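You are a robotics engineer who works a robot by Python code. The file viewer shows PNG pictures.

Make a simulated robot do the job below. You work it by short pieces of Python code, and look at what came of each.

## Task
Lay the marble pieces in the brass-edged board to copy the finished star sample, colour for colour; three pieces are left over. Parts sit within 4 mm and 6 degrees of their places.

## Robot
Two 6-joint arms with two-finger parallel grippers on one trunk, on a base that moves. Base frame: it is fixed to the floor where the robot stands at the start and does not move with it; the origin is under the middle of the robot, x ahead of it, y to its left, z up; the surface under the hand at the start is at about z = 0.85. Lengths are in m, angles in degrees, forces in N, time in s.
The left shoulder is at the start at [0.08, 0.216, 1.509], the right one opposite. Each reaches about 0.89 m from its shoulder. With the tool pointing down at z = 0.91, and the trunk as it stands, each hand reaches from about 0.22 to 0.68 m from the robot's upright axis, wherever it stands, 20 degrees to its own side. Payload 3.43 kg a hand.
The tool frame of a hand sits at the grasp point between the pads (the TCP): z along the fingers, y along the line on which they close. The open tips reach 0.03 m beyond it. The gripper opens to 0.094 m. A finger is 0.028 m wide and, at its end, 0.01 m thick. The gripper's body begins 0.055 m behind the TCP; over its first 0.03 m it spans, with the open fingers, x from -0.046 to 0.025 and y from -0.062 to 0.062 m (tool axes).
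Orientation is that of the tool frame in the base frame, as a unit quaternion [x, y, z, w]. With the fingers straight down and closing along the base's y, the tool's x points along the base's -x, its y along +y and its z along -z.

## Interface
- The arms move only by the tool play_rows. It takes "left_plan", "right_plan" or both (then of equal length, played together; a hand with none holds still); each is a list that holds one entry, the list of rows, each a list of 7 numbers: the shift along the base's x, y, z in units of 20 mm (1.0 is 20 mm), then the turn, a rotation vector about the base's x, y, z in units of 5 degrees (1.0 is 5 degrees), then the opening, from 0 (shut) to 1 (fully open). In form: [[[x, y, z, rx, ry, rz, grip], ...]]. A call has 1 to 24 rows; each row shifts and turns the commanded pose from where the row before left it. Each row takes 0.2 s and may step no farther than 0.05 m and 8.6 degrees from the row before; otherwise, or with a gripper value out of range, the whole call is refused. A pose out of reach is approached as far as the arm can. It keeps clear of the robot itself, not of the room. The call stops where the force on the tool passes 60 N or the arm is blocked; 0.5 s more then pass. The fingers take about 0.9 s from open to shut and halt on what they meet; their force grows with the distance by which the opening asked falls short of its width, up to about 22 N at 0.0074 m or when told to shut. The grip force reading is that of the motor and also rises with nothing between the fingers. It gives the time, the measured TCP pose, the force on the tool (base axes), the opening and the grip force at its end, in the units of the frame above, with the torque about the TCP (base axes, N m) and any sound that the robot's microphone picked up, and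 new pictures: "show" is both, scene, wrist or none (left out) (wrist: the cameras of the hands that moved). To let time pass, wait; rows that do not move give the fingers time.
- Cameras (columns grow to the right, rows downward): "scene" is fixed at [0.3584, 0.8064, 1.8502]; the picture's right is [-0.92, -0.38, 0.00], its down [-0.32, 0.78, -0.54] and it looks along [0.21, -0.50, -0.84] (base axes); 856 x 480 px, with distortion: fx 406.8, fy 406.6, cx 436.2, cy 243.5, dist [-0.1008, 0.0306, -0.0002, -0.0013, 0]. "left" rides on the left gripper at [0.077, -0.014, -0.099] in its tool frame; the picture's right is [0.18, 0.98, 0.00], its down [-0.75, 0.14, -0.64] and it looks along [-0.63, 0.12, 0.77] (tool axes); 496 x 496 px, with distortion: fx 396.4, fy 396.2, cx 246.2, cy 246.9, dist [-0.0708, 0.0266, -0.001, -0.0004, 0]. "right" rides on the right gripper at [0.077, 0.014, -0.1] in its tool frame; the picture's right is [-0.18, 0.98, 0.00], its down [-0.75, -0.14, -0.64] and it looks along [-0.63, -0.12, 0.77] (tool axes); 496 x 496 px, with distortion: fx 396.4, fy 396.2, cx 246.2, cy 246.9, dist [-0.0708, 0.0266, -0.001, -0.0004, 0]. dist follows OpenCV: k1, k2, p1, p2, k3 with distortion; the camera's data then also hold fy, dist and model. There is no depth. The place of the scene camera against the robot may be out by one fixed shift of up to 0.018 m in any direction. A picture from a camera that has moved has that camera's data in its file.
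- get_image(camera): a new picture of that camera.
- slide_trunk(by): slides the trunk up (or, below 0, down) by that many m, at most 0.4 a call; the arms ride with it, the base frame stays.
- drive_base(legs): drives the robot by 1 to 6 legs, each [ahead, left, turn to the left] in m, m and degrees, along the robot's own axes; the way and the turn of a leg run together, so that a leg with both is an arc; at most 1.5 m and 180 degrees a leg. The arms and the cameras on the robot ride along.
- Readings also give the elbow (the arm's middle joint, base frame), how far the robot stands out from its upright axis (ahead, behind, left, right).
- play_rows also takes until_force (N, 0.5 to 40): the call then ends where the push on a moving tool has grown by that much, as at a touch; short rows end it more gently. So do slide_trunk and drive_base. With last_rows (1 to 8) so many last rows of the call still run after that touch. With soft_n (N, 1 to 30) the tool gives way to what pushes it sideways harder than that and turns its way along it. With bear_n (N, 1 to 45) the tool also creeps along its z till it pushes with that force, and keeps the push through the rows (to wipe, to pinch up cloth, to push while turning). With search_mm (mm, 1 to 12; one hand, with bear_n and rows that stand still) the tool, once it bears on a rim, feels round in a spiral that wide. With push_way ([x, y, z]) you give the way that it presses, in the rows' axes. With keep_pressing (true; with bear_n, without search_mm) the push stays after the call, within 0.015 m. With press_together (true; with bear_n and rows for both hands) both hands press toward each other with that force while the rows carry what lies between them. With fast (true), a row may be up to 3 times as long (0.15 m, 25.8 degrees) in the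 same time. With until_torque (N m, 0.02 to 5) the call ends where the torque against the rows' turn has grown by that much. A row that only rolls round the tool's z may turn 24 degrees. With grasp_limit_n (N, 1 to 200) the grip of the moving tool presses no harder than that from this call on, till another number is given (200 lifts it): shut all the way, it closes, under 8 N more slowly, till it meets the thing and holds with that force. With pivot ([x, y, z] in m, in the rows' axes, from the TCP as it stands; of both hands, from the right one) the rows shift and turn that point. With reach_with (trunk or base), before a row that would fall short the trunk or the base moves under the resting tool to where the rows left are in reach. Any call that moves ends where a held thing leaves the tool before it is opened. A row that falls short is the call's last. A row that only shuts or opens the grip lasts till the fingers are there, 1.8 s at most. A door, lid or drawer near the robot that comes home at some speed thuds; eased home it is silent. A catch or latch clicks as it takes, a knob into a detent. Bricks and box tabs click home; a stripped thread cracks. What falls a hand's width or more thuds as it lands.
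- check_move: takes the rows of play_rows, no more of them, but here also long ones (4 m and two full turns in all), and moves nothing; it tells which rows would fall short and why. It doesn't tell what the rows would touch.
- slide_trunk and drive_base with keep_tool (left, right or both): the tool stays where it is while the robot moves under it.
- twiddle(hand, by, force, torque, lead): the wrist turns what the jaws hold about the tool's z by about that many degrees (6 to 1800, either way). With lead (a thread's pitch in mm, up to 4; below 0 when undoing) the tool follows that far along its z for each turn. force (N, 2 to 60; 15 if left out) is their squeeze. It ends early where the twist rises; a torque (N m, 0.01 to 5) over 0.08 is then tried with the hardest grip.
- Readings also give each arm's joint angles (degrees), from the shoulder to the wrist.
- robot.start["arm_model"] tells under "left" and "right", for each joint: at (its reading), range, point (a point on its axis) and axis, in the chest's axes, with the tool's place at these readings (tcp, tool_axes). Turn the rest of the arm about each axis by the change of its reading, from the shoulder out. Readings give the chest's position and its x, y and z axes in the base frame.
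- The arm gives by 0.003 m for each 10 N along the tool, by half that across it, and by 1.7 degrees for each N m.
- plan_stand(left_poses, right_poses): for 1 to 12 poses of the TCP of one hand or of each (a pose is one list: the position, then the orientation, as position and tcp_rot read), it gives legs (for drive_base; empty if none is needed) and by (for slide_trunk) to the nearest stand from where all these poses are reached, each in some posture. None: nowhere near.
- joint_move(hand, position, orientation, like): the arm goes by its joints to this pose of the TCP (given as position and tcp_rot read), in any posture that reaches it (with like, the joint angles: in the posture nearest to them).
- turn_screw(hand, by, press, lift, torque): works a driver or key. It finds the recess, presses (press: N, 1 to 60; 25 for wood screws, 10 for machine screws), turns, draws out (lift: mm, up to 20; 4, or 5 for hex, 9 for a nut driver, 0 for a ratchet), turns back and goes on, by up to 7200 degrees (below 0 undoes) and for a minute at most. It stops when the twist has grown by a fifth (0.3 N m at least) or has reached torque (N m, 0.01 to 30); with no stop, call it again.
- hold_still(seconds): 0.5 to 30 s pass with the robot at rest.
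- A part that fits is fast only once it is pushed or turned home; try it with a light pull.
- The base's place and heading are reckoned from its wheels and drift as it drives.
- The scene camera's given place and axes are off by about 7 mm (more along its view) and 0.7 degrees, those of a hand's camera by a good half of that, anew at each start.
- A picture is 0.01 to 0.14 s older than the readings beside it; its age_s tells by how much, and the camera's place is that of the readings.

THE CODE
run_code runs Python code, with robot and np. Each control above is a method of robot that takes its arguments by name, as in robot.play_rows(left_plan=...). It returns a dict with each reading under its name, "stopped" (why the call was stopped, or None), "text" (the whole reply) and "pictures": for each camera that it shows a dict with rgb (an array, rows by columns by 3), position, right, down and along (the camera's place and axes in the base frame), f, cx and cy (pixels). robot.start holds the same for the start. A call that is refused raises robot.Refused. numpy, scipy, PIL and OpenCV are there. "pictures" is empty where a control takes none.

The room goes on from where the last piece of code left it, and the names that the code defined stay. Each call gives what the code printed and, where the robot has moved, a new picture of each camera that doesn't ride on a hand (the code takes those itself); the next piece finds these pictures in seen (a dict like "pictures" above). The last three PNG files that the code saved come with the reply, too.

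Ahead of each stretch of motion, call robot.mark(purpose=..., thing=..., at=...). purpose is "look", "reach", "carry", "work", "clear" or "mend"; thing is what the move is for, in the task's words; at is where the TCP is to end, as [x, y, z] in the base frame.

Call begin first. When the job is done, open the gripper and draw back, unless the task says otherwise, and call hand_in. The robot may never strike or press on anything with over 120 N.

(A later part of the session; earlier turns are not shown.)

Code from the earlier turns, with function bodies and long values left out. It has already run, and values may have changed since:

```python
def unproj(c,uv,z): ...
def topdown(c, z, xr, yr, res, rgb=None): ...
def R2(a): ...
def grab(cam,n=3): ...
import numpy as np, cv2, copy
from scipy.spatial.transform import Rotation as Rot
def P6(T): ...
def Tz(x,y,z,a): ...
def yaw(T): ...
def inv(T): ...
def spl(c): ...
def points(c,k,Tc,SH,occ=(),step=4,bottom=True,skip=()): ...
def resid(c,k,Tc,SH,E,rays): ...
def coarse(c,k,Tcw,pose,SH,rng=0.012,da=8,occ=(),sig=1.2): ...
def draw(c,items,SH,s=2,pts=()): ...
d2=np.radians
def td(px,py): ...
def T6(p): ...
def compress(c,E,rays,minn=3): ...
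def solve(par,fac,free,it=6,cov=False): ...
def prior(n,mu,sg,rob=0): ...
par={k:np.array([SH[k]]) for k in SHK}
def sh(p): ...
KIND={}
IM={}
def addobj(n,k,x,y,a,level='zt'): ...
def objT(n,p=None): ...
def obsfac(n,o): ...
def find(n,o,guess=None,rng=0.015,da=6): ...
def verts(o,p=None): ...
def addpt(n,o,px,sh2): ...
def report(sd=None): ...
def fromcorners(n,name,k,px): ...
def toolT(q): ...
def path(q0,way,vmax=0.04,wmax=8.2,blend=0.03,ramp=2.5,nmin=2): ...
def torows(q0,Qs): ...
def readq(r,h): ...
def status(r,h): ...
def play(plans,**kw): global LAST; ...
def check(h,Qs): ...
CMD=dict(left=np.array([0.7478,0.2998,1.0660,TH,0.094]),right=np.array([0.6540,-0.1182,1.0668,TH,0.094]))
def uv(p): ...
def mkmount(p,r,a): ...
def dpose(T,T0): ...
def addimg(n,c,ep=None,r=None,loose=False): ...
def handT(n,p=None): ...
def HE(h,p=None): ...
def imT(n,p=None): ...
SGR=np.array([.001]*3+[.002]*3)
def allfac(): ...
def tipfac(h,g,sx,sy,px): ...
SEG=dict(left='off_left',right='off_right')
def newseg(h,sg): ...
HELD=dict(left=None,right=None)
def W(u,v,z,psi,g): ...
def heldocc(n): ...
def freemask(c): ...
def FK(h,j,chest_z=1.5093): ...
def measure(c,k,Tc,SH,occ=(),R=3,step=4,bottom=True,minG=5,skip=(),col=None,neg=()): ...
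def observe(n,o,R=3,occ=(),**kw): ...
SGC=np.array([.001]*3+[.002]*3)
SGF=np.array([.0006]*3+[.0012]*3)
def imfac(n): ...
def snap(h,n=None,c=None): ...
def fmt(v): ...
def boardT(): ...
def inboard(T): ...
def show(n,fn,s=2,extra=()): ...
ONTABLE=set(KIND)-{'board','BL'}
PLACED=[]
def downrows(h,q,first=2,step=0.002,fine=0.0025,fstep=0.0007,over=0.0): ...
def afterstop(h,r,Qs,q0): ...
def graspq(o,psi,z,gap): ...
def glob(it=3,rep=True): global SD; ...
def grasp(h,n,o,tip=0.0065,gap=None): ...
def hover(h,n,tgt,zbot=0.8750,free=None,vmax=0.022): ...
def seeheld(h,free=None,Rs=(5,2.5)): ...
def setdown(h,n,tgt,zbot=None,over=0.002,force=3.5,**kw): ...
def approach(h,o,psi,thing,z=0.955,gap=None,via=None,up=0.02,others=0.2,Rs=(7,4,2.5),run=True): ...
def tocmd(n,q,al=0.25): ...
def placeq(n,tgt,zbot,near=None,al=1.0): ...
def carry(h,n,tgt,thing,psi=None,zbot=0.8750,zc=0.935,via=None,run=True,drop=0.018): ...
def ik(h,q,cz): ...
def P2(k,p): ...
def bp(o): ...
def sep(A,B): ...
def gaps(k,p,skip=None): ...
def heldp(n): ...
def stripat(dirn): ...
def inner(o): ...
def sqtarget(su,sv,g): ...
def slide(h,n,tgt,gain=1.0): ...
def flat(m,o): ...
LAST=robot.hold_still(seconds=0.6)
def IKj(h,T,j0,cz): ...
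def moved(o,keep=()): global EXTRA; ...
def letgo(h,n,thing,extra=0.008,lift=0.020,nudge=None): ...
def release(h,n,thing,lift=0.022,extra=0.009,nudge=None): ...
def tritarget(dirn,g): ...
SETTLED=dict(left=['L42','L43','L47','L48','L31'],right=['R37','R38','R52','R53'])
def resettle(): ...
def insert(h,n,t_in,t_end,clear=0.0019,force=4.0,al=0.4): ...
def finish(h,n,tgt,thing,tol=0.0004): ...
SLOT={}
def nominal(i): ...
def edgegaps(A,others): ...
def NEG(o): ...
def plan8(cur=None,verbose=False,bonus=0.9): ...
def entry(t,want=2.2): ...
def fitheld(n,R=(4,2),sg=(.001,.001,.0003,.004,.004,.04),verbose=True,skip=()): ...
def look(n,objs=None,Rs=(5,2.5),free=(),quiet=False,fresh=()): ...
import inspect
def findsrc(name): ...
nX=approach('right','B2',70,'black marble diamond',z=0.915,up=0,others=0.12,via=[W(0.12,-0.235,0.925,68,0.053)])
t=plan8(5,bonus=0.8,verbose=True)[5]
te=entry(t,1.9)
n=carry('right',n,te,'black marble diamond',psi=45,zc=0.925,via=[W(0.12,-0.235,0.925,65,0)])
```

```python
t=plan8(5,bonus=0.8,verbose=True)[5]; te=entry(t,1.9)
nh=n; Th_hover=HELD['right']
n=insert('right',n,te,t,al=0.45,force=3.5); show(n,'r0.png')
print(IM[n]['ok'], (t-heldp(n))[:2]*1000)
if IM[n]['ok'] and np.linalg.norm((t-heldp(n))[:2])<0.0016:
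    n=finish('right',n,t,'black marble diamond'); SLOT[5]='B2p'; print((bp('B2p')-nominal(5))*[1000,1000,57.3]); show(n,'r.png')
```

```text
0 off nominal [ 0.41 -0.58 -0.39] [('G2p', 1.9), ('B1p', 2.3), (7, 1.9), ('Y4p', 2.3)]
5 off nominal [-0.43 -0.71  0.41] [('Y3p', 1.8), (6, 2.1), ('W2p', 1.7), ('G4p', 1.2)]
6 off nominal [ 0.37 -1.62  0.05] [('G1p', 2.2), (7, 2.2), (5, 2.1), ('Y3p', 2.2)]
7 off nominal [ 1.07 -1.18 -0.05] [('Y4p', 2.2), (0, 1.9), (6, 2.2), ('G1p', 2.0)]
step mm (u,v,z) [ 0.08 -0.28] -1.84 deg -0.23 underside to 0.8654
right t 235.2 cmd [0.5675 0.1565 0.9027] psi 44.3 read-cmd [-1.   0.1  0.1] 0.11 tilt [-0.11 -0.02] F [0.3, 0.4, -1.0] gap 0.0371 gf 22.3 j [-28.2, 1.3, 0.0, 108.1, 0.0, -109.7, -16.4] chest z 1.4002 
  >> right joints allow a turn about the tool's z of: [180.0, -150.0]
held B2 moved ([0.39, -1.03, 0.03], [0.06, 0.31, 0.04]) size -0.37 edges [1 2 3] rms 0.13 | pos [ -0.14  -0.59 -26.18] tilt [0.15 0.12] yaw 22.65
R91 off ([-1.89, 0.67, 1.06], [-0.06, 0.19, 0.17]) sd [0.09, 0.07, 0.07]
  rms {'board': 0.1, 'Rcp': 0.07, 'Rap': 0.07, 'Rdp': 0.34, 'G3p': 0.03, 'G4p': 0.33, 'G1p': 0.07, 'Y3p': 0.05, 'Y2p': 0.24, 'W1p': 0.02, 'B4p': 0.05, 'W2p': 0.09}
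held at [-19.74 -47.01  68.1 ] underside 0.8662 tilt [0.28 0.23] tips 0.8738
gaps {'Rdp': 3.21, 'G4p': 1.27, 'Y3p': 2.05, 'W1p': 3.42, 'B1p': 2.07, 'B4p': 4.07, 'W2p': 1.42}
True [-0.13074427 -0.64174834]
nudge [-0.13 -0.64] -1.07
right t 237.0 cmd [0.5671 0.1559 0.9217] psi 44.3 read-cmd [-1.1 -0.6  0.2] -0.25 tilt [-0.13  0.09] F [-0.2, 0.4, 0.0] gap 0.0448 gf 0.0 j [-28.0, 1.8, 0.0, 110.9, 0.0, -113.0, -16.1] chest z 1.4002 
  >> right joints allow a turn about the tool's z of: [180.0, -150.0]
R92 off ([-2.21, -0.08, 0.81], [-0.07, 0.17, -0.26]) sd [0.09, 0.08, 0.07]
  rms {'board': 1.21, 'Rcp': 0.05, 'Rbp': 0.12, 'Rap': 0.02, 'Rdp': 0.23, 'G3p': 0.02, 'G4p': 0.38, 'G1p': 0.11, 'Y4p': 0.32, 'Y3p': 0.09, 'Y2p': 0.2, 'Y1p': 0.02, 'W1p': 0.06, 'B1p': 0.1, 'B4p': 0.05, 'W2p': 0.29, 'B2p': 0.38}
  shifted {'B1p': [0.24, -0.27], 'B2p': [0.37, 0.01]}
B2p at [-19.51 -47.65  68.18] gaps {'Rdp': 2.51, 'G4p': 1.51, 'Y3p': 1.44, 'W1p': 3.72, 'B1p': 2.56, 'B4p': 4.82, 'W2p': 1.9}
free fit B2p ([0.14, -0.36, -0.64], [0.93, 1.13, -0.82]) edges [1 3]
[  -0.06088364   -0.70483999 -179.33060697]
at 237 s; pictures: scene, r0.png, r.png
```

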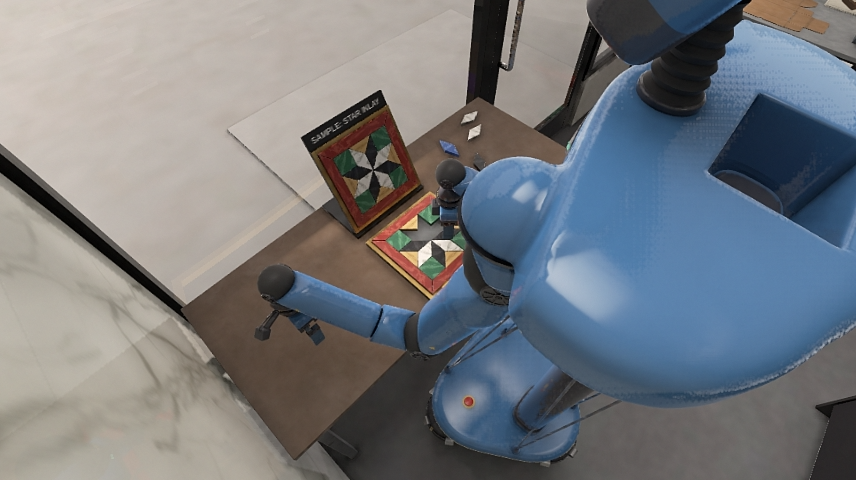

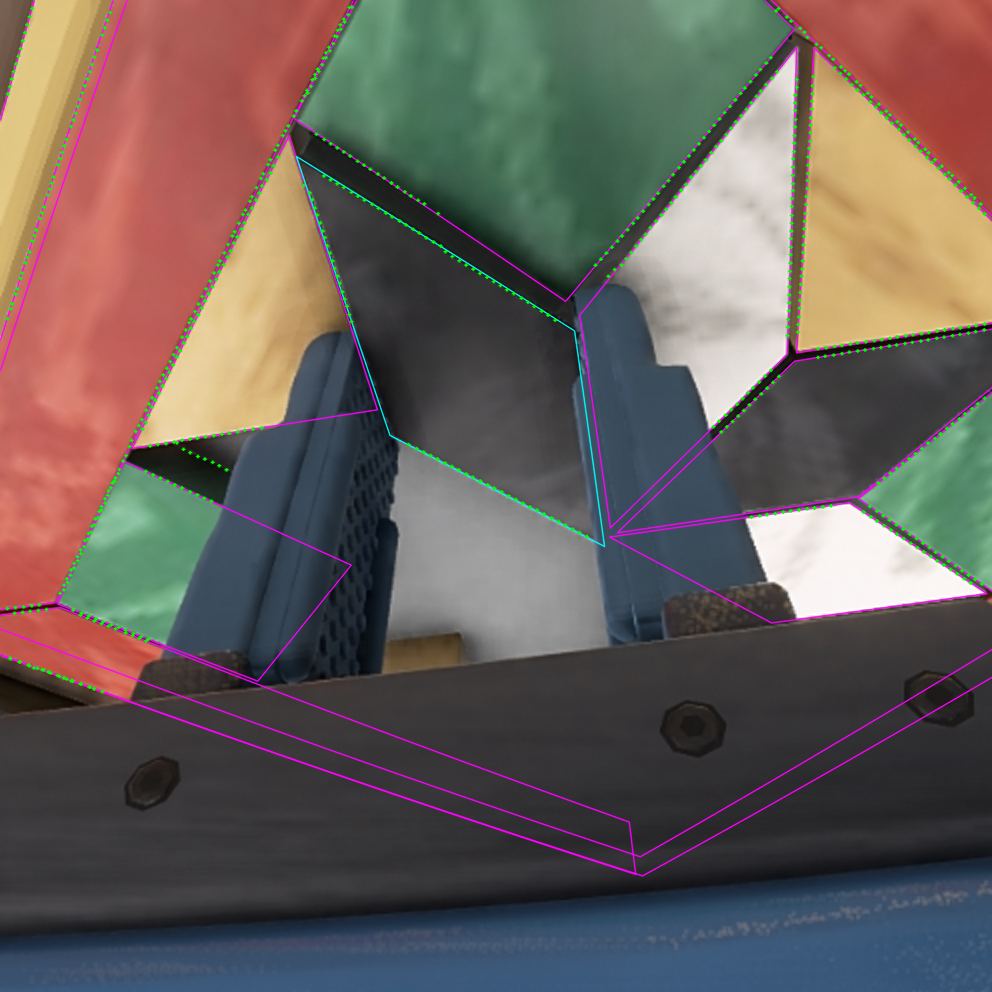

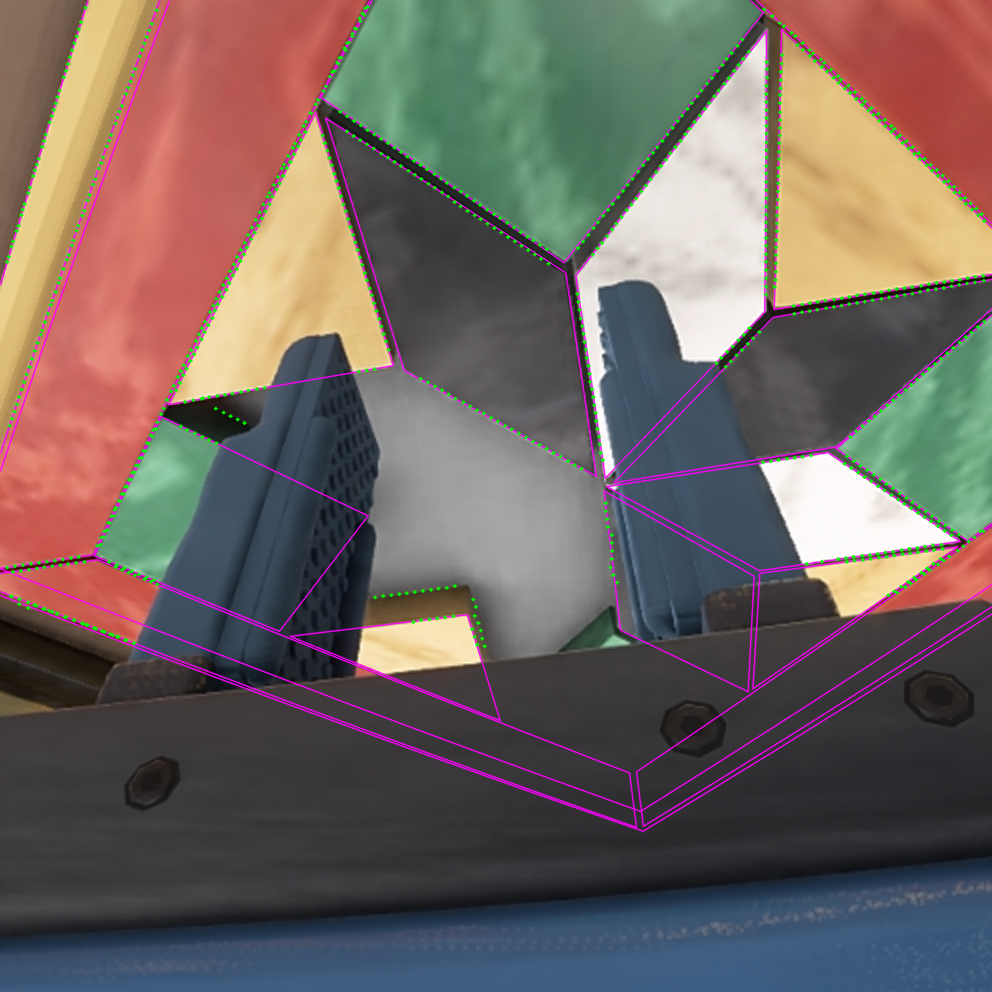

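```python
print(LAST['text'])
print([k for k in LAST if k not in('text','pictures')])
print(findsrc('obsfac')); print(findsrc('addobj')); print(findsrc('observe')); print(findsrc('coarse')); print(findsrc('solve'))
print('SGC',SGC,'SGR',SGR,'SGF',SGF,'fk',fmt(par['fk_right']), 'eps',{IM[m]['ep'] for m in IM})
def pose7(q): T=toolT(q); return [float(x) for x in np.r_[T[:3,3],Rot.from_matrix(T[:3,:3]).as_quat()]]
P=[pose7(graspq('W3',114,z,0)) for z in(0.886,0.915)]+[pose7(W(0.047,0.019,z,45,0)) for z in(0.9,0.925)]
print(robot.plan_stand(right_poses=P)['text'])
for m in list(IM)[-14:]: print(m,fmt(par['i_'+m])[0],'fk',fmt(IM[m]['fk'])[0],'reads',[fmt(r)[0] for r in IM[m]['reads']])
```

```text
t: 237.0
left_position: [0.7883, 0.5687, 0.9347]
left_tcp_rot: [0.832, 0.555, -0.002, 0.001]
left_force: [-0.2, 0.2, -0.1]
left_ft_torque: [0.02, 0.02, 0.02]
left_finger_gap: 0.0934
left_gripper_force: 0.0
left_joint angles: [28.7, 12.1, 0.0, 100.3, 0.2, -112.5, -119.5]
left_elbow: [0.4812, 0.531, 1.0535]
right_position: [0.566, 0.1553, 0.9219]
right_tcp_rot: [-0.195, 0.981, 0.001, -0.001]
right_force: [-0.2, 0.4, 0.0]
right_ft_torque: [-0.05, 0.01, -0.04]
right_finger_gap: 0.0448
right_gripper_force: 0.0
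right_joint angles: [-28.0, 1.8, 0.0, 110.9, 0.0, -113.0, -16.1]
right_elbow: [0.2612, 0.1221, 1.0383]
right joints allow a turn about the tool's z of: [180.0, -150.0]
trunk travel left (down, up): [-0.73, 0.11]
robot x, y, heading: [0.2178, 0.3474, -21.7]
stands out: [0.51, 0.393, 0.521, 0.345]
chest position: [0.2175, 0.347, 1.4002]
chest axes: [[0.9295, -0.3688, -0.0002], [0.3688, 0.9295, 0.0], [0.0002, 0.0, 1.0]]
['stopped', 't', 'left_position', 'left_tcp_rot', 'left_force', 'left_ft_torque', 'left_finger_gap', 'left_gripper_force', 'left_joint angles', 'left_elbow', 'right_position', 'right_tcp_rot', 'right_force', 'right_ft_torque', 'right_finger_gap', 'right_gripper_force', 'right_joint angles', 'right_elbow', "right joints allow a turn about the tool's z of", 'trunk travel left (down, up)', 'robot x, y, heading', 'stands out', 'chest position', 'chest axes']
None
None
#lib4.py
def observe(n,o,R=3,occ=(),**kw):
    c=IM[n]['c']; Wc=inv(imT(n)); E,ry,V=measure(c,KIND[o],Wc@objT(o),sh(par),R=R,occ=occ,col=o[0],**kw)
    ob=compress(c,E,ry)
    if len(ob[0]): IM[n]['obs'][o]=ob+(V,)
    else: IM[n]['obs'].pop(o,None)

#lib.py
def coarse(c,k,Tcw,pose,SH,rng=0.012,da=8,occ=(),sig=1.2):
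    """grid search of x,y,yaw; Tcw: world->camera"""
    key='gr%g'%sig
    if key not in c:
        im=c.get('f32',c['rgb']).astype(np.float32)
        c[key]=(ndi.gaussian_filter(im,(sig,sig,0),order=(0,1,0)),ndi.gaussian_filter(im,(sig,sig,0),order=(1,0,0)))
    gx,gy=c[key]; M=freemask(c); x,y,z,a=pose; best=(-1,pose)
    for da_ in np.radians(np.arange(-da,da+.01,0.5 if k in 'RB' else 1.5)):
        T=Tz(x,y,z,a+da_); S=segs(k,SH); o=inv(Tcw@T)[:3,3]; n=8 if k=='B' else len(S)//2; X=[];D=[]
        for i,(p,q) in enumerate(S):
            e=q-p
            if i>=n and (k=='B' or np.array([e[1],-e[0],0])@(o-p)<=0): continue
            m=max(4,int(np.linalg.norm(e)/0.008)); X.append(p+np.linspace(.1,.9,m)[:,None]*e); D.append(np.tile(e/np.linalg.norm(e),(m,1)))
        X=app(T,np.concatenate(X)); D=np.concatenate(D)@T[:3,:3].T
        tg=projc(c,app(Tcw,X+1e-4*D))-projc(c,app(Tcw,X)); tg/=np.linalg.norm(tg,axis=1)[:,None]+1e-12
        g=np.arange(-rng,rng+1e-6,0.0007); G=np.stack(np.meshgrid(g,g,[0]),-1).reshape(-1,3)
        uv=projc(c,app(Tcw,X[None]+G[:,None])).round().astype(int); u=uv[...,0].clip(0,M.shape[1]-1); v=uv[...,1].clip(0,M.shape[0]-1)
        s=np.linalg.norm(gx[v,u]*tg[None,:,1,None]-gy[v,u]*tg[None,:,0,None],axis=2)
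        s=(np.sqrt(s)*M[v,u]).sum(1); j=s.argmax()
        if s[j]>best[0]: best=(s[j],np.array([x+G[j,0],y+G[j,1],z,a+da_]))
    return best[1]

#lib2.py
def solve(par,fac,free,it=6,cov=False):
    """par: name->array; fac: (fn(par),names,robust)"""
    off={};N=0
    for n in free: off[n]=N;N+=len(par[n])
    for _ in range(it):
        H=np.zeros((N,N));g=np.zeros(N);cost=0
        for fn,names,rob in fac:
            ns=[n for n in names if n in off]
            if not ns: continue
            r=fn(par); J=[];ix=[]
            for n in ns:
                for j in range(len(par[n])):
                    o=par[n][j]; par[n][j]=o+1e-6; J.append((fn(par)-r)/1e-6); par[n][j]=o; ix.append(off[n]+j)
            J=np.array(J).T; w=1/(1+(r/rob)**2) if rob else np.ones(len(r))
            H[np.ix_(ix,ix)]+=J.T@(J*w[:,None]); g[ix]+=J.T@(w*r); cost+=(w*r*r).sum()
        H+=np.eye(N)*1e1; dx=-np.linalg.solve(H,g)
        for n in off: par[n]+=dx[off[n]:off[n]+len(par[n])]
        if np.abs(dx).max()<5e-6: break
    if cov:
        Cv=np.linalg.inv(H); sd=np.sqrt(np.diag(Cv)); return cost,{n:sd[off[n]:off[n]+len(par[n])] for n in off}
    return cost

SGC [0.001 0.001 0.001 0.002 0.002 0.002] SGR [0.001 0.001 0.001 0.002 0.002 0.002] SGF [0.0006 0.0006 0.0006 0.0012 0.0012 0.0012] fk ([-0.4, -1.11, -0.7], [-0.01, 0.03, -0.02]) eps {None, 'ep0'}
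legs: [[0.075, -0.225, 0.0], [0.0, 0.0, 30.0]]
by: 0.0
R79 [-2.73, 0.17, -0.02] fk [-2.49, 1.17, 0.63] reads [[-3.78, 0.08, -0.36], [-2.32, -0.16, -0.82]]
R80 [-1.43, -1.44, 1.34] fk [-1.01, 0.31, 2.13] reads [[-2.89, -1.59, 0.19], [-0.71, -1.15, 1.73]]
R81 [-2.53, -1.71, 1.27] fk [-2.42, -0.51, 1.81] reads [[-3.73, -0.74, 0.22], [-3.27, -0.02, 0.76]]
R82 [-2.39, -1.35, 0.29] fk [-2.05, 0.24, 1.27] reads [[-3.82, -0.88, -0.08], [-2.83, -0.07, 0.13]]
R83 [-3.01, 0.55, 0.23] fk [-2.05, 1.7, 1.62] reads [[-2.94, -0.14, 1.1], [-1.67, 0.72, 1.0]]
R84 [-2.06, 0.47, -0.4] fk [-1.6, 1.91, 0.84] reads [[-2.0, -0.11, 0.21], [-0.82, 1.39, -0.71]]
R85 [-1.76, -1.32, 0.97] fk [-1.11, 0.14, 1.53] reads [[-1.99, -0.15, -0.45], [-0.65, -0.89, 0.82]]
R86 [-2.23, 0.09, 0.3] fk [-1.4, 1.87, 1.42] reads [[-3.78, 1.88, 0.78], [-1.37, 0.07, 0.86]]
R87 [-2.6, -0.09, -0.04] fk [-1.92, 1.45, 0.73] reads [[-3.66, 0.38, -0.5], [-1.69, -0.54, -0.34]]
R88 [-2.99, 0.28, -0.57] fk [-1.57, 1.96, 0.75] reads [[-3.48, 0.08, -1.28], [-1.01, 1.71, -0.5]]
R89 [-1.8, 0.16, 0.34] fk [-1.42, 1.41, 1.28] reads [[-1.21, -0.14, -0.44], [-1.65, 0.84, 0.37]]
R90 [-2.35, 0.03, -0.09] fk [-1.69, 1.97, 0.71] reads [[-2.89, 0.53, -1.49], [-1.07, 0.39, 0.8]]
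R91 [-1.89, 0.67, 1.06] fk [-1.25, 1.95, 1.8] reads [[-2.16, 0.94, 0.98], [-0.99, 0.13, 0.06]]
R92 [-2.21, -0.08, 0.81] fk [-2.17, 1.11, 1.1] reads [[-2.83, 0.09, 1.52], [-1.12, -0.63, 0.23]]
at 237 s; pictures: scene
```

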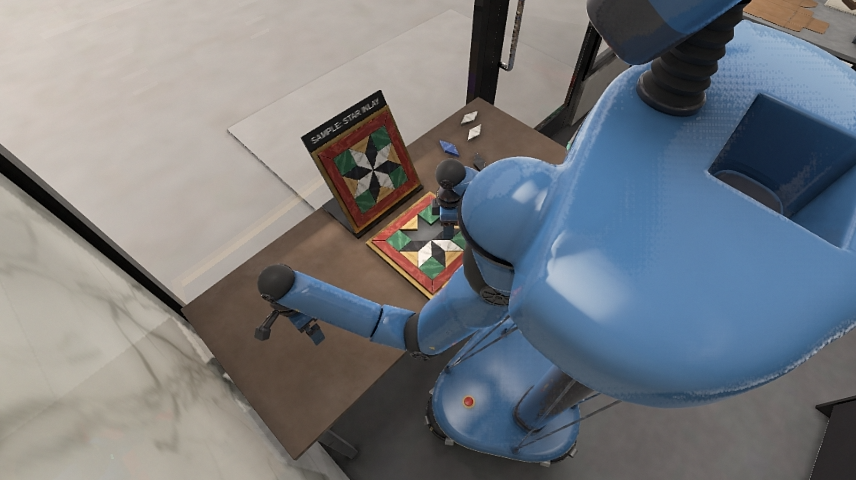

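```python
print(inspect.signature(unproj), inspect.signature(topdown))
print(findsrc('unproj'))
c=grab('scene',4)
from PIL import Image
im=Image.fromarray(np.clip(c['rgb'],0,255).astype(np.uint8))
im.crop((270,300,630,480)).resize((1800,900),Image.LANCZOS).save('sc.png')
for nm,px,z in [('far right',(478,98),.85),('front left',(296,459),.85),('far left',(181,312),.85),('right edge',(566,150),.85),('foot',(355,454),0.0),('foot',(348,459),0.0),('base FL',(432,405),0.15),('base FL',(440,438),0.1),('base rear',(575,452),0.1),('base rear',(548,464),0.1)]:
    X=np.ravel(unproj(c,np.array([px],float),z)); print(nm,np.round(uv(X[:2]),3))
print([ (m,IM[m]['ep']) for m in IM if IM[m]['c']['cam']=='scene'])
```

```text
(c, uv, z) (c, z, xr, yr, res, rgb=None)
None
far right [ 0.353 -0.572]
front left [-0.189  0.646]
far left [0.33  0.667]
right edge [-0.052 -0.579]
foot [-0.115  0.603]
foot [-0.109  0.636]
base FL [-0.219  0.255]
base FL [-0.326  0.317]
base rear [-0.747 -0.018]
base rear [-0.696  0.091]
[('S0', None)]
at 237 s; pictures: sc.png
```

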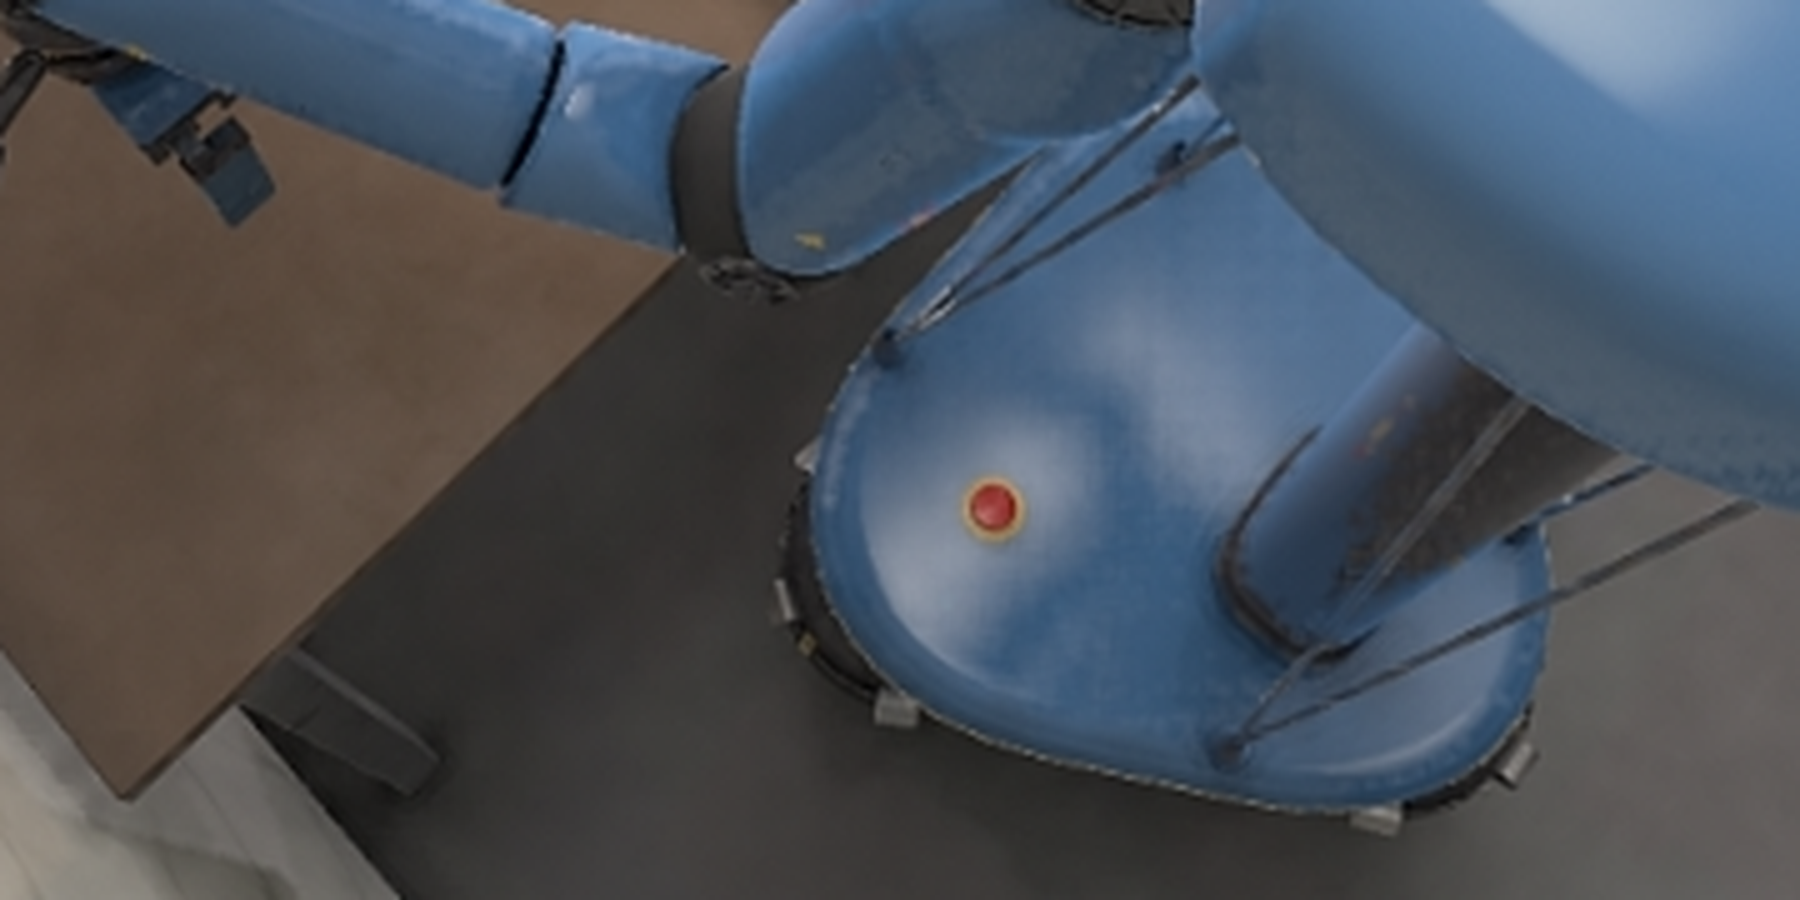

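```python
B_old=np.array(LAST['robot x, y, heading'],float); CH_old=(np.array(LAST['chest position']),np.array(LAST['chest axes'])); R_old=LAST
CMD_old={h:CMD[h].copy() for h in CMD}
th=d2(12.); dsp=R2(par['o_board'][2]-d2(B_old[2]))@[0,-0.175]; leg=R2(-th/2)@dsp/(np.sin(th/2)/(th/2)); print(leg)
q=graspq('W3',114,0.886,0.053)
robot.mark(purpose='reach',thing='white marble diamond',at=[float(x) for x in q[:3]])
r=robot.drive_base(legs=[[float(leg[0]),float(leg[1]),12.0]]); LAST=r
print(r['text']); print(uv(np.array(r['robot x, y, heading'][:2])))
```

```text
[-0.02092173 -0.17406744]
t: 239.1
left_position: [0.6618, 0.5167, 0.9364]
left_tcp_rot: [0.771, 0.637, 0.0, 0.001]
left_force: [0.2, -0.1, -0.2]
left_ft_torque: [0.02, 0.0, 0.02]
left_finger_gap: 0.0934
left_gripper_force: 0.1
left_joint angles: [28.7, 12.1, 0.0, 100.3, 0.2, -112.5, -119.5]
left_elbow: [0.369, 0.4178, 1.0529]
right_position: [0.5298, 0.0683, 0.9213]
right_tcp_rot: [-0.294, 0.956, 0.002, -0.002]
right_force: [-0.7, 0.4, 0.3]
right_ft_torque: [-0.02, 0.01, -0.01]
right_finger_gap: 0.0448
right_gripper_force: 0.1
right_joint angles: [-28.0, 1.9, 0.0, 110.8, 0.0, -113.0, -16.1]
right_elbow: [0.2385, -0.028, 1.0381]
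trunk travel left (down, up): [-0.731, 0.109]
robot x, y, heading: [0.1525, 0.18, -9.8]
stands out: [0.51, 0.399, 0.52, 0.343]
chest position: [0.1482, 0.1817, 1.3999]
chest axes: [[0.9855, -0.1698, 0.0001], [0.1698, 0.9855, 0.0017], [-0.0004, -0.0017, 1.0]]
[-0.41026734 -0.18376991]
at 239 s; pictures: scene
```

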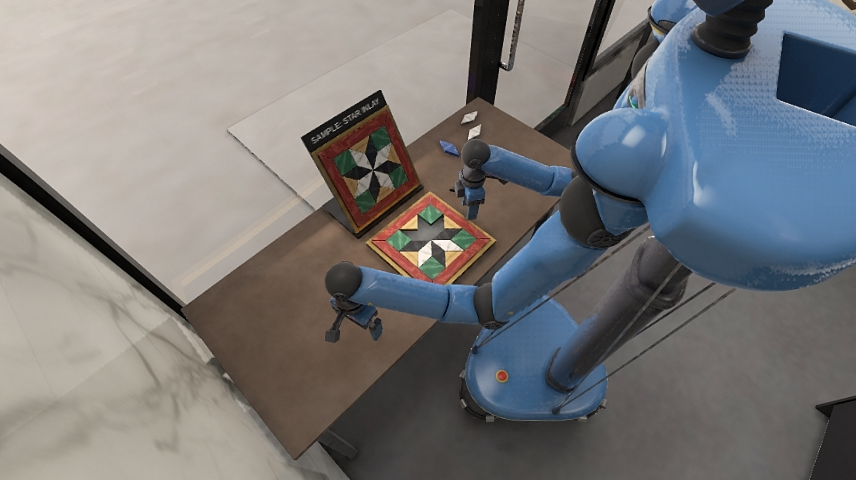

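```python
r2=robot.get_image(camera='right'); print(r2['text']); print([k for k in r2 if k!='text'])
print(findsrc('grab'))
```

```text
taken
['stopped', 'taken', 'pictures']
None
at 239 s; pictures: none, as the robot has not moved
```

```python
def chT(r): a=np.array(r['chest axes']); p=r['chest position']; return Tz(p[0],p[1],0,np.arctan2(a[0,1],a[0,0]))
D=chT(LAST)@inv(chT(R_old)); print(D[:2,3],np.degrees(yaw(D)))
def mv(T,q): q=np.array(q,float); q[:2]=T[:2,:2]@q[:2]+T[:2,3]; return q
for h in CMD: q=mv(D,CMD_old[h]); q[3]+=yaw(D); CMD[h]=q
FK_old=FK
def FK(h,j,chest_z=1.5093): return D@FK_old(h,j,chest_z)
newseg('right',[1e-3]*3+[2e-3]*3)
n=snap('right'); nd=n; I=IM[n]; print(n,'i',fmt(par['i_'+n]),'fk',fmt(I['fk']),'reads',[fmt(x) for x in I['reads']],'spread',I['c']['spread'])
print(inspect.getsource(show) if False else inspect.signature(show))
par['ep1']=np.zeros(3); I['ep']='ep1'
for o in ['G4p','Y3p','G1p','Rdp','board']:
    try: find(n,o,rng=0.015,da=2)
    except Exception as e: print(o,e)
I['obs']={}
for o in ['board']+PLACED: observe(n,o,R=2)
show(n,'r.png')
```

```text
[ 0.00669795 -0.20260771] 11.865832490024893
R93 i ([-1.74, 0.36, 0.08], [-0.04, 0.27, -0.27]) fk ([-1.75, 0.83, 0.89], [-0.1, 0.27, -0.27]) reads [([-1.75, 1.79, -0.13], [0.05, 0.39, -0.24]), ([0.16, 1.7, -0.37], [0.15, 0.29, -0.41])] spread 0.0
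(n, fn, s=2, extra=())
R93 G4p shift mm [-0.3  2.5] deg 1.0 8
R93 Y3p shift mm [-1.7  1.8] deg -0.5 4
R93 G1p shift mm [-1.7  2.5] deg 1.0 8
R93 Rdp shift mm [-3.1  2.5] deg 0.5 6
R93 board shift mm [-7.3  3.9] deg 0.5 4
at 239 s; pictures: r.png
```

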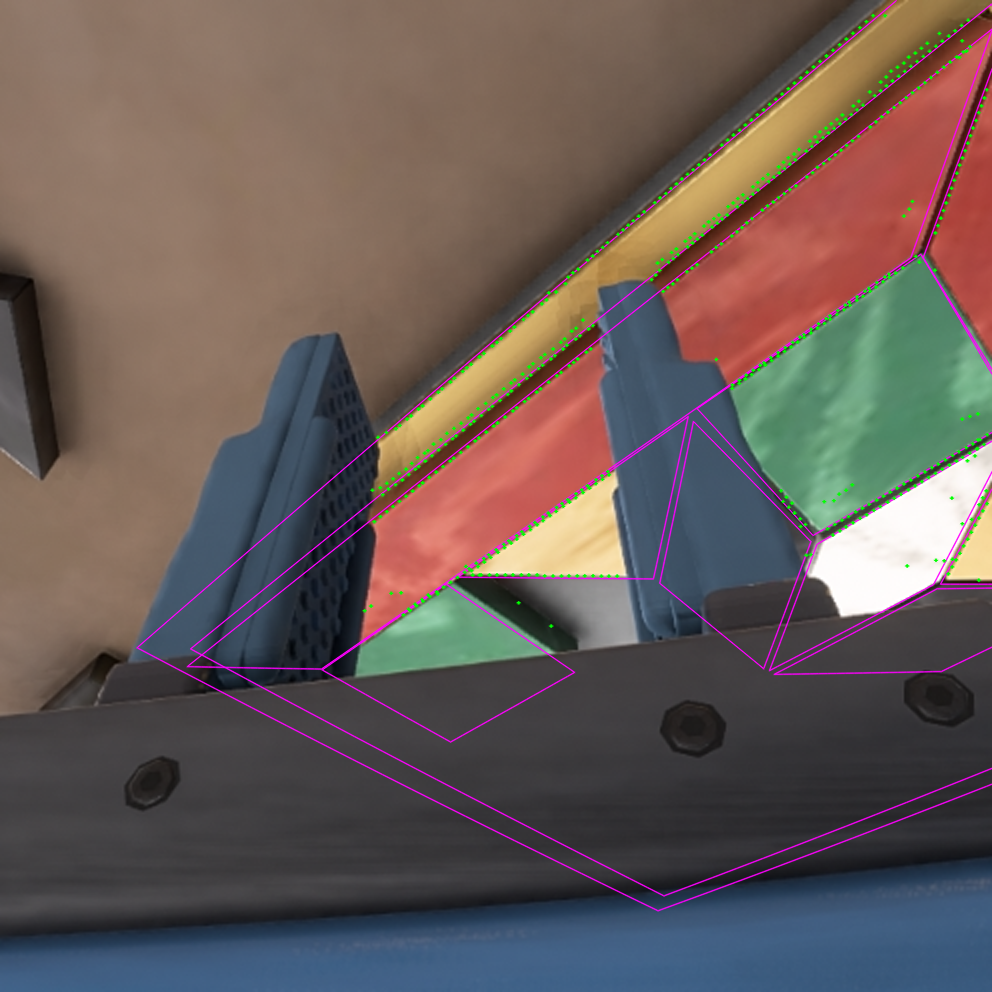

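```python
n=nd; I=IM[n]; par['ep1']=np.array([0.0013,-0.0025,0.]); I['obs']={}
def relocal(n,ep,Rs=(6,4,2.5,2.5),objs=None):
    I=IM[n]; ho=heldocc(n)
    for R in Rs:
        Wc=inv(imT(n)); occ0=[(p,(KIND[p],Wc@objT(p),0.0)) for p in PLACED]; cu=uv(imT(n)[:2,3])
        for o in objs or ['board']+[p for p in PLACED if p[0]!='B']:
            occ=ho+[t for p,t in occ0 if p!=o]; skip=()
            if o=='board': skip=tuple(i if s<0.135 else i+4 for i,s in enumerate([cu[0],cu[1],-cu[0],-cu[1]]))
            elif KIND[o]=='R': skip=(7,)
            observe(n,o,R=R,occ=occ,bottom=(R<3 and o!='board'),skip=skip)
        F=[(obsfac(n,o)[0],['i_'+n,ep],2.5) for o in I['obs']]+imfac(n)
        cost,sd=solve(par,F,['i_'+n,ep],6,True)
    print('ep',par[ep]*[1000,1000,57.3],'sd',sd[ep]*[1000,1000,57.3],'i',fmt(par['i_'+n]))
    print({o:round(float(np.sqrt(np.mean((obsfac(n,o)[0](par)/I['obs'][o][2])**2))),2) for o in I['obs']})
relocal(n,'ep1'); show(n,'r.png')
E=Tz(*par['ep1'][:2],0,par['ep1'][2])
for nm,p in [('board',par['o_board']),('W3',par['o_W3'])]: print(nm,(mv(inv(E),p)-p)[:2]*1000)
```

```text
ep [-0.18794883  1.99863317 -0.36377672] sd [0.43593794 0.70125571 0.05939511] i ([-1.74, 0.36, 1.0], [-0.04, 0.24, -0.27])
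{'board': 1.11, 'Rap': 0.1, 'Rdp': 0.67, 'G4p': 0.53, 'G1p': 0.21, 'Y3p': 0.21, 'Y2p': 0.29, 'W2p': 0.34}
board [-1.03269602  1.81978264]
W3 [2.59500403 2.27192547]
at 239 s; pictures: r.png
```

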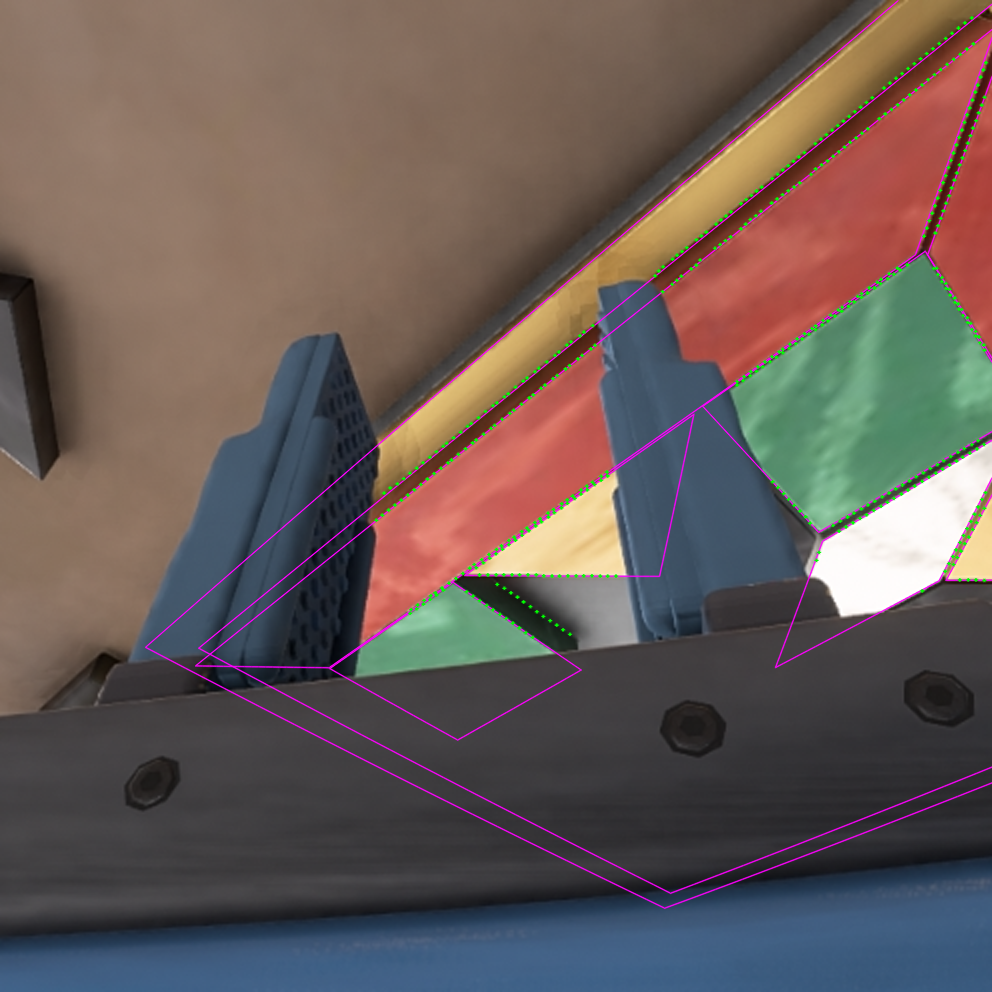

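```python
def remap(E,cur):
    Ei=inv(E)
    for k in par:
        if k.startswith('o_'): q=mv(Ei,par[k]); q[2]+=yaw(Ei); par[k]=q
    for m in IM:
        if m==cur: IM[m]['ep']=None
        elif not IM[m]['ep']: IM[m]['T0']=Ei@IM[m]['T0']
    T=Ei@Tz(*par['ep0'][:2],0,par['ep0'][2]); par['ep0']=np.array([T[0,3],T[1,3],yaw(T)])
bp0={o:bp(o).copy() for o in PLACED}
remap(E,nd); print(max(np.abs(bp(o)-bp0[o]).max() for o in PLACED),par['o_board'],uv(par['o_board'][:2]))
for m in IM:
    for o in ONTABLE: IM[m]['obs'].pop(o,None)
par['fk_right']=par['fk_right'].copy(); par['fk_right'][:2]=(par['i_'+nd]-IM[nd]['fk'])[:2]
par[SEG['right']][:3]=[-0.0019,0.0006,0.0005]; SETTLED['right']=[]
nX=approach('right','W3',114,'white marble diamond',z=0.915,up=0,others=0.12,via=[W(0.14,-0.33,0.925,88,0.053)],Rs=(9,5,2.5))
show(nX,'r.png'); print(bp('W3')*[1,1,57.3],bp('W4')*[1,1,57.3],'fk',fmt(IM[nX]['fk']))
```

```text
4.440892098500626e-16 [ 0.60084238  0.19417746 -0.38728746] [0. 0.]
14 rows; psi 114.1; every row is in reach
right t 242.2 cmd [ 0.6739 -0.377   0.915 ] psi 113.5 read-cmd [0.4 4.8 1.2] -0.24 tilt [-0.32 -0.17] F [0.7, -0.5, -0.6] gap 0.0518 gf 0.0 j [24.7, 41.1, 0.0, 50.0, -0.3, -91.2, -126.1] chest z 1.3987 
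  >> right joints allow a turn about the tool's z of: [290.0, -40.0]
R94 off ([-1.7, 2.23, -0.99], [-0.19, 0.25, -0.22]) sd [0.41, 0.41, 0.19]
  rms {'W3': 0.12, 'W4': 0.07}
[ 0.28393804 -0.50330343 91.4967724 ] [  0.21744793  -0.45556479 101.41217589] fk ([-2.53, 1.9, -0.65], [-0.2, 0.24, -0.24])
at 242 s; pictures: scene, r.png
```

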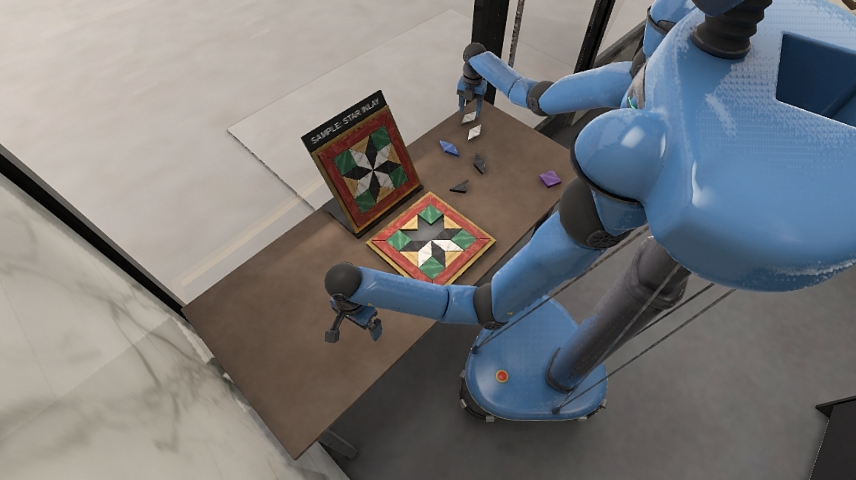

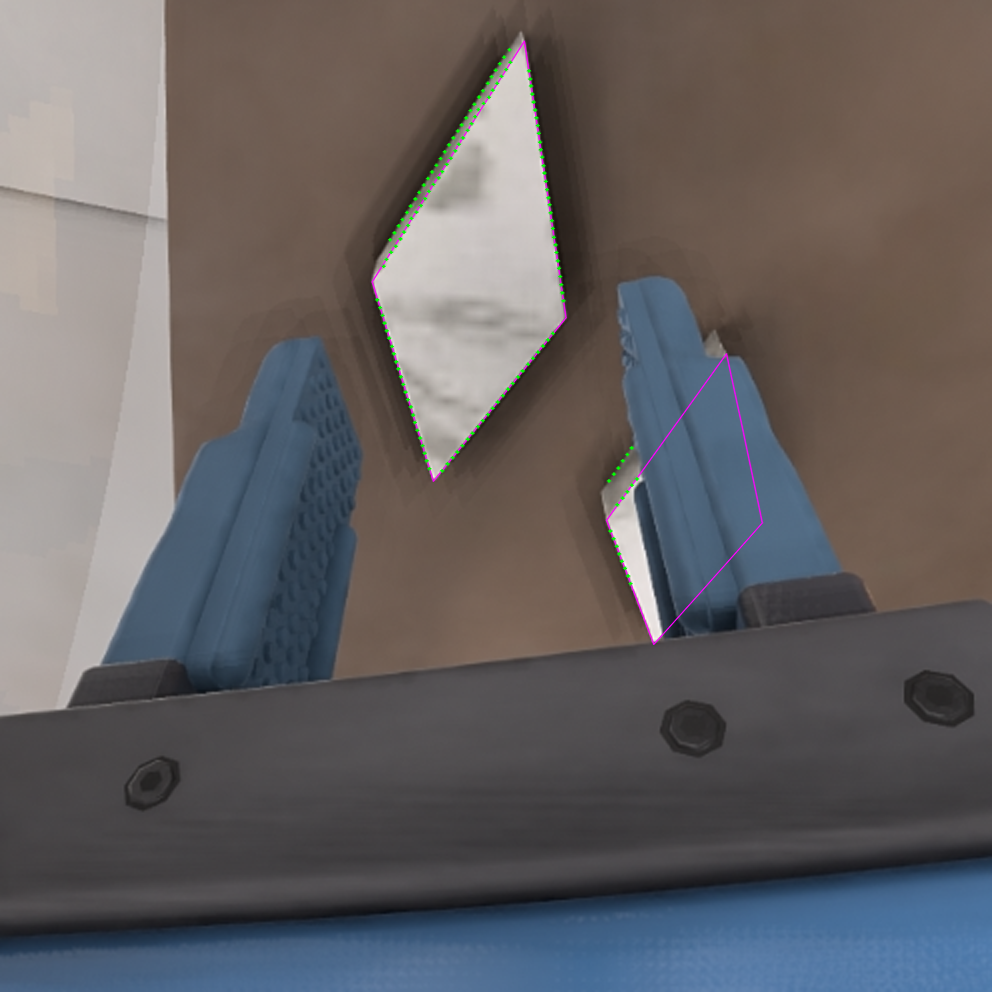

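```python
print(LAST['robot x, y, heading'],LAST['chest position'],LAST['chest axes'],[fmt(x) for x in IM[nX]['reads']])
t=plan8(0,bonus=0.8,verbose=True)[0]; te=entry(t,1.9); print((te-t)*1000)
n=grasp('right',nX,'W3',tip=0.0078); assert abs(LAST['right_finger_gap']-0.0371)<0.0012
print(LAST['robot x, y, heading'],LAST['chest position'],LAST['chest axes'],[fmt(x) for x in IM[n]['reads']],fmt(IM[n]['fk']))
show(n,'r0.png')
n=carry('right',n,te,'white marble diamond',psi=45,zc=0.925,zbot=0.8755,via=[W(0.085,-0.17,0.925,68,0)]); print(gaps('D',heldp(n))); show(n,'r.png')
print(LAST['robot x, y, heading'],LAST['chest position'],LAST['chest axes'],[fmt(x) for x in IM[n]['reads']],fmt(IM[n]['fk']))
```

```text
[0.1525, 0.1802, -9.8] [0.1502, 0.1843, 1.3987] [[0.9855, -0.1697, -0.0002], [0.1697, 0.9855, 0.0001], [0.0002, -0.0001, 1.0]] [([-1.31, 3.52, -0.03], [-0.2, 0.27, -0.25]), ([0.43, 4.81, 1.2], [-0.17, 0.32, -0.24])]
0 off nominal [ 1.3   0.01 -0.5 ] [('G2p', 1.3), ('B1p', 2.0), (7, 2.2), ('Y4p', 2.0)]
6 off nominal [ 0.53 -1.54  0.1 ] [('G1p', 2.1), (7, 2.1), ('B2p', 1.9), ('Y3p', 2.3)]
7 off nominal [ 0.88 -0.8  -0.16] [('Y4p', 2.2), (0, 2.2), (6, 2.1), ('G1p', 2.2)]
[-0.32946852 -0.5259174   0.        ]
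right t 244.8 cmd [ 0.6755 -0.3801  0.8873] psi 113.5 read-cmd [-0.9  3.1  0.9] -0.46 tilt [-0.24 -0.25] F [0.6, -0.7, 0.2] gap 0.0373 gf 21.9 j [24.9, 43.2, 0.0, 41.4, -0.4, -84.6, -126.2] chest z 1.3987 
  >> right joints allow a turn about the tool's z of: [290.0, -40.0]
R95 off ([-1.61, 1.39, 0.62], [-0.29, 0.21, -0.35]) sd [0.2, 0.27, 0.33]
  rms {'W4': 0.05}
held W3 moved ([0.04, -0.29, 0.2], [0.02, -0.07, -0.2]) size +0.32 edges [0 1 2 3] rms 0.05 | pos [ -0.31  -0.14 -26.64] tilt [-0.35  0.23] yaw -22.46
[0.1525, 0.1802, -9.8] [0.1504, 0.1842, 1.3987] [[0.9855, -0.1696, -0.0004], [0.1696, 0.9855, 0.0001], [0.0004, -0.0001, 1.0]] [([-0.78, 2.88, 1.06], [-0.37, 0.28, -0.45]), ([-0.91, 3.09, 0.92], [-0.25, 0.24, -0.46])] ([-2.44, 0.88, 1.17], [-0.33, 0.22, -0.35])
21 rows; psi 44.8; every row is in reach
right t 249.5 cmd [0.6547 0.1932 0.9131] psi 44.2 read-cmd [-0.1  4.   2.6] -0.48 tilt [-0.11 -0.02] F [-0.8, -0.6, -0.3] gap 0.0373 gf 22.1 j [-37.0, 27.4, 0.0, 73.7, 0.0, -101.2, 4.9] chest z 1.3987 
  >> right joints allow a turn about the tool's z of: [160.0, -170.0]
held W3 moved ([0.03, -0.3, 0.18], [0.06, -0.15, -0.17]) size +0.25 edges [0 1 2 3] rms 0.30 | pos [ -0.33  -0.14 -26.67] tilt [-0.45  0.22] yaw -22.43
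R96 off ([-2.61, 1.52, 1.92], [-0.05, 0.07, -0.31]) sd [0.1, 0.1, 0.08]
  rms {'board': 0.19, 'Rcp': 0.2, 'Rbp': 0.07, 'G3p': 0.74, 'G2p': 0.05, 'G1p': 0.46, 'Y4p': 0.23, 'Y1p': 0.07, 'W1p': 0.13, 'B1p': 0.5, 'B4p': 1.07, 'W2p': 0.11, 'B2p': 0.1}
  shifted {'Rcp': [-0.43, -0.03], 'W2p': [0.34, 0.15]}
held at [47.05 19.48 22.07] underside 0.8769 tilt [-0.43  0.08] tips 0.8850
{'Rcp': 3.22, 'G2p': 1.2, 'Y4p': 2.77, 'W1p': 1.85, 'B1p': 1.35, 'B4p': 3.65, 'W2p': 1.76, 'B2p': 3.35}
[0.1525, 0.1802, -9.8] [0.1504, 0.1847, 1.3987] [[0.9855, -0.1696, -0.0003], [0.1696, 0.9855, -0.0003], [0.0003, 0.0002, 1.0]] [([-2.39, 2.43, 0.86], [-0.03, 0.18, -0.46]), ([-0.06, 3.99, 2.61], [-0.02, 0.11, -0.48])] ([-3.48, 0.12, 0.99], [-0.06, 0.07, -0.3])
at 249 s; pictures: scene, r0.png, r.png
```

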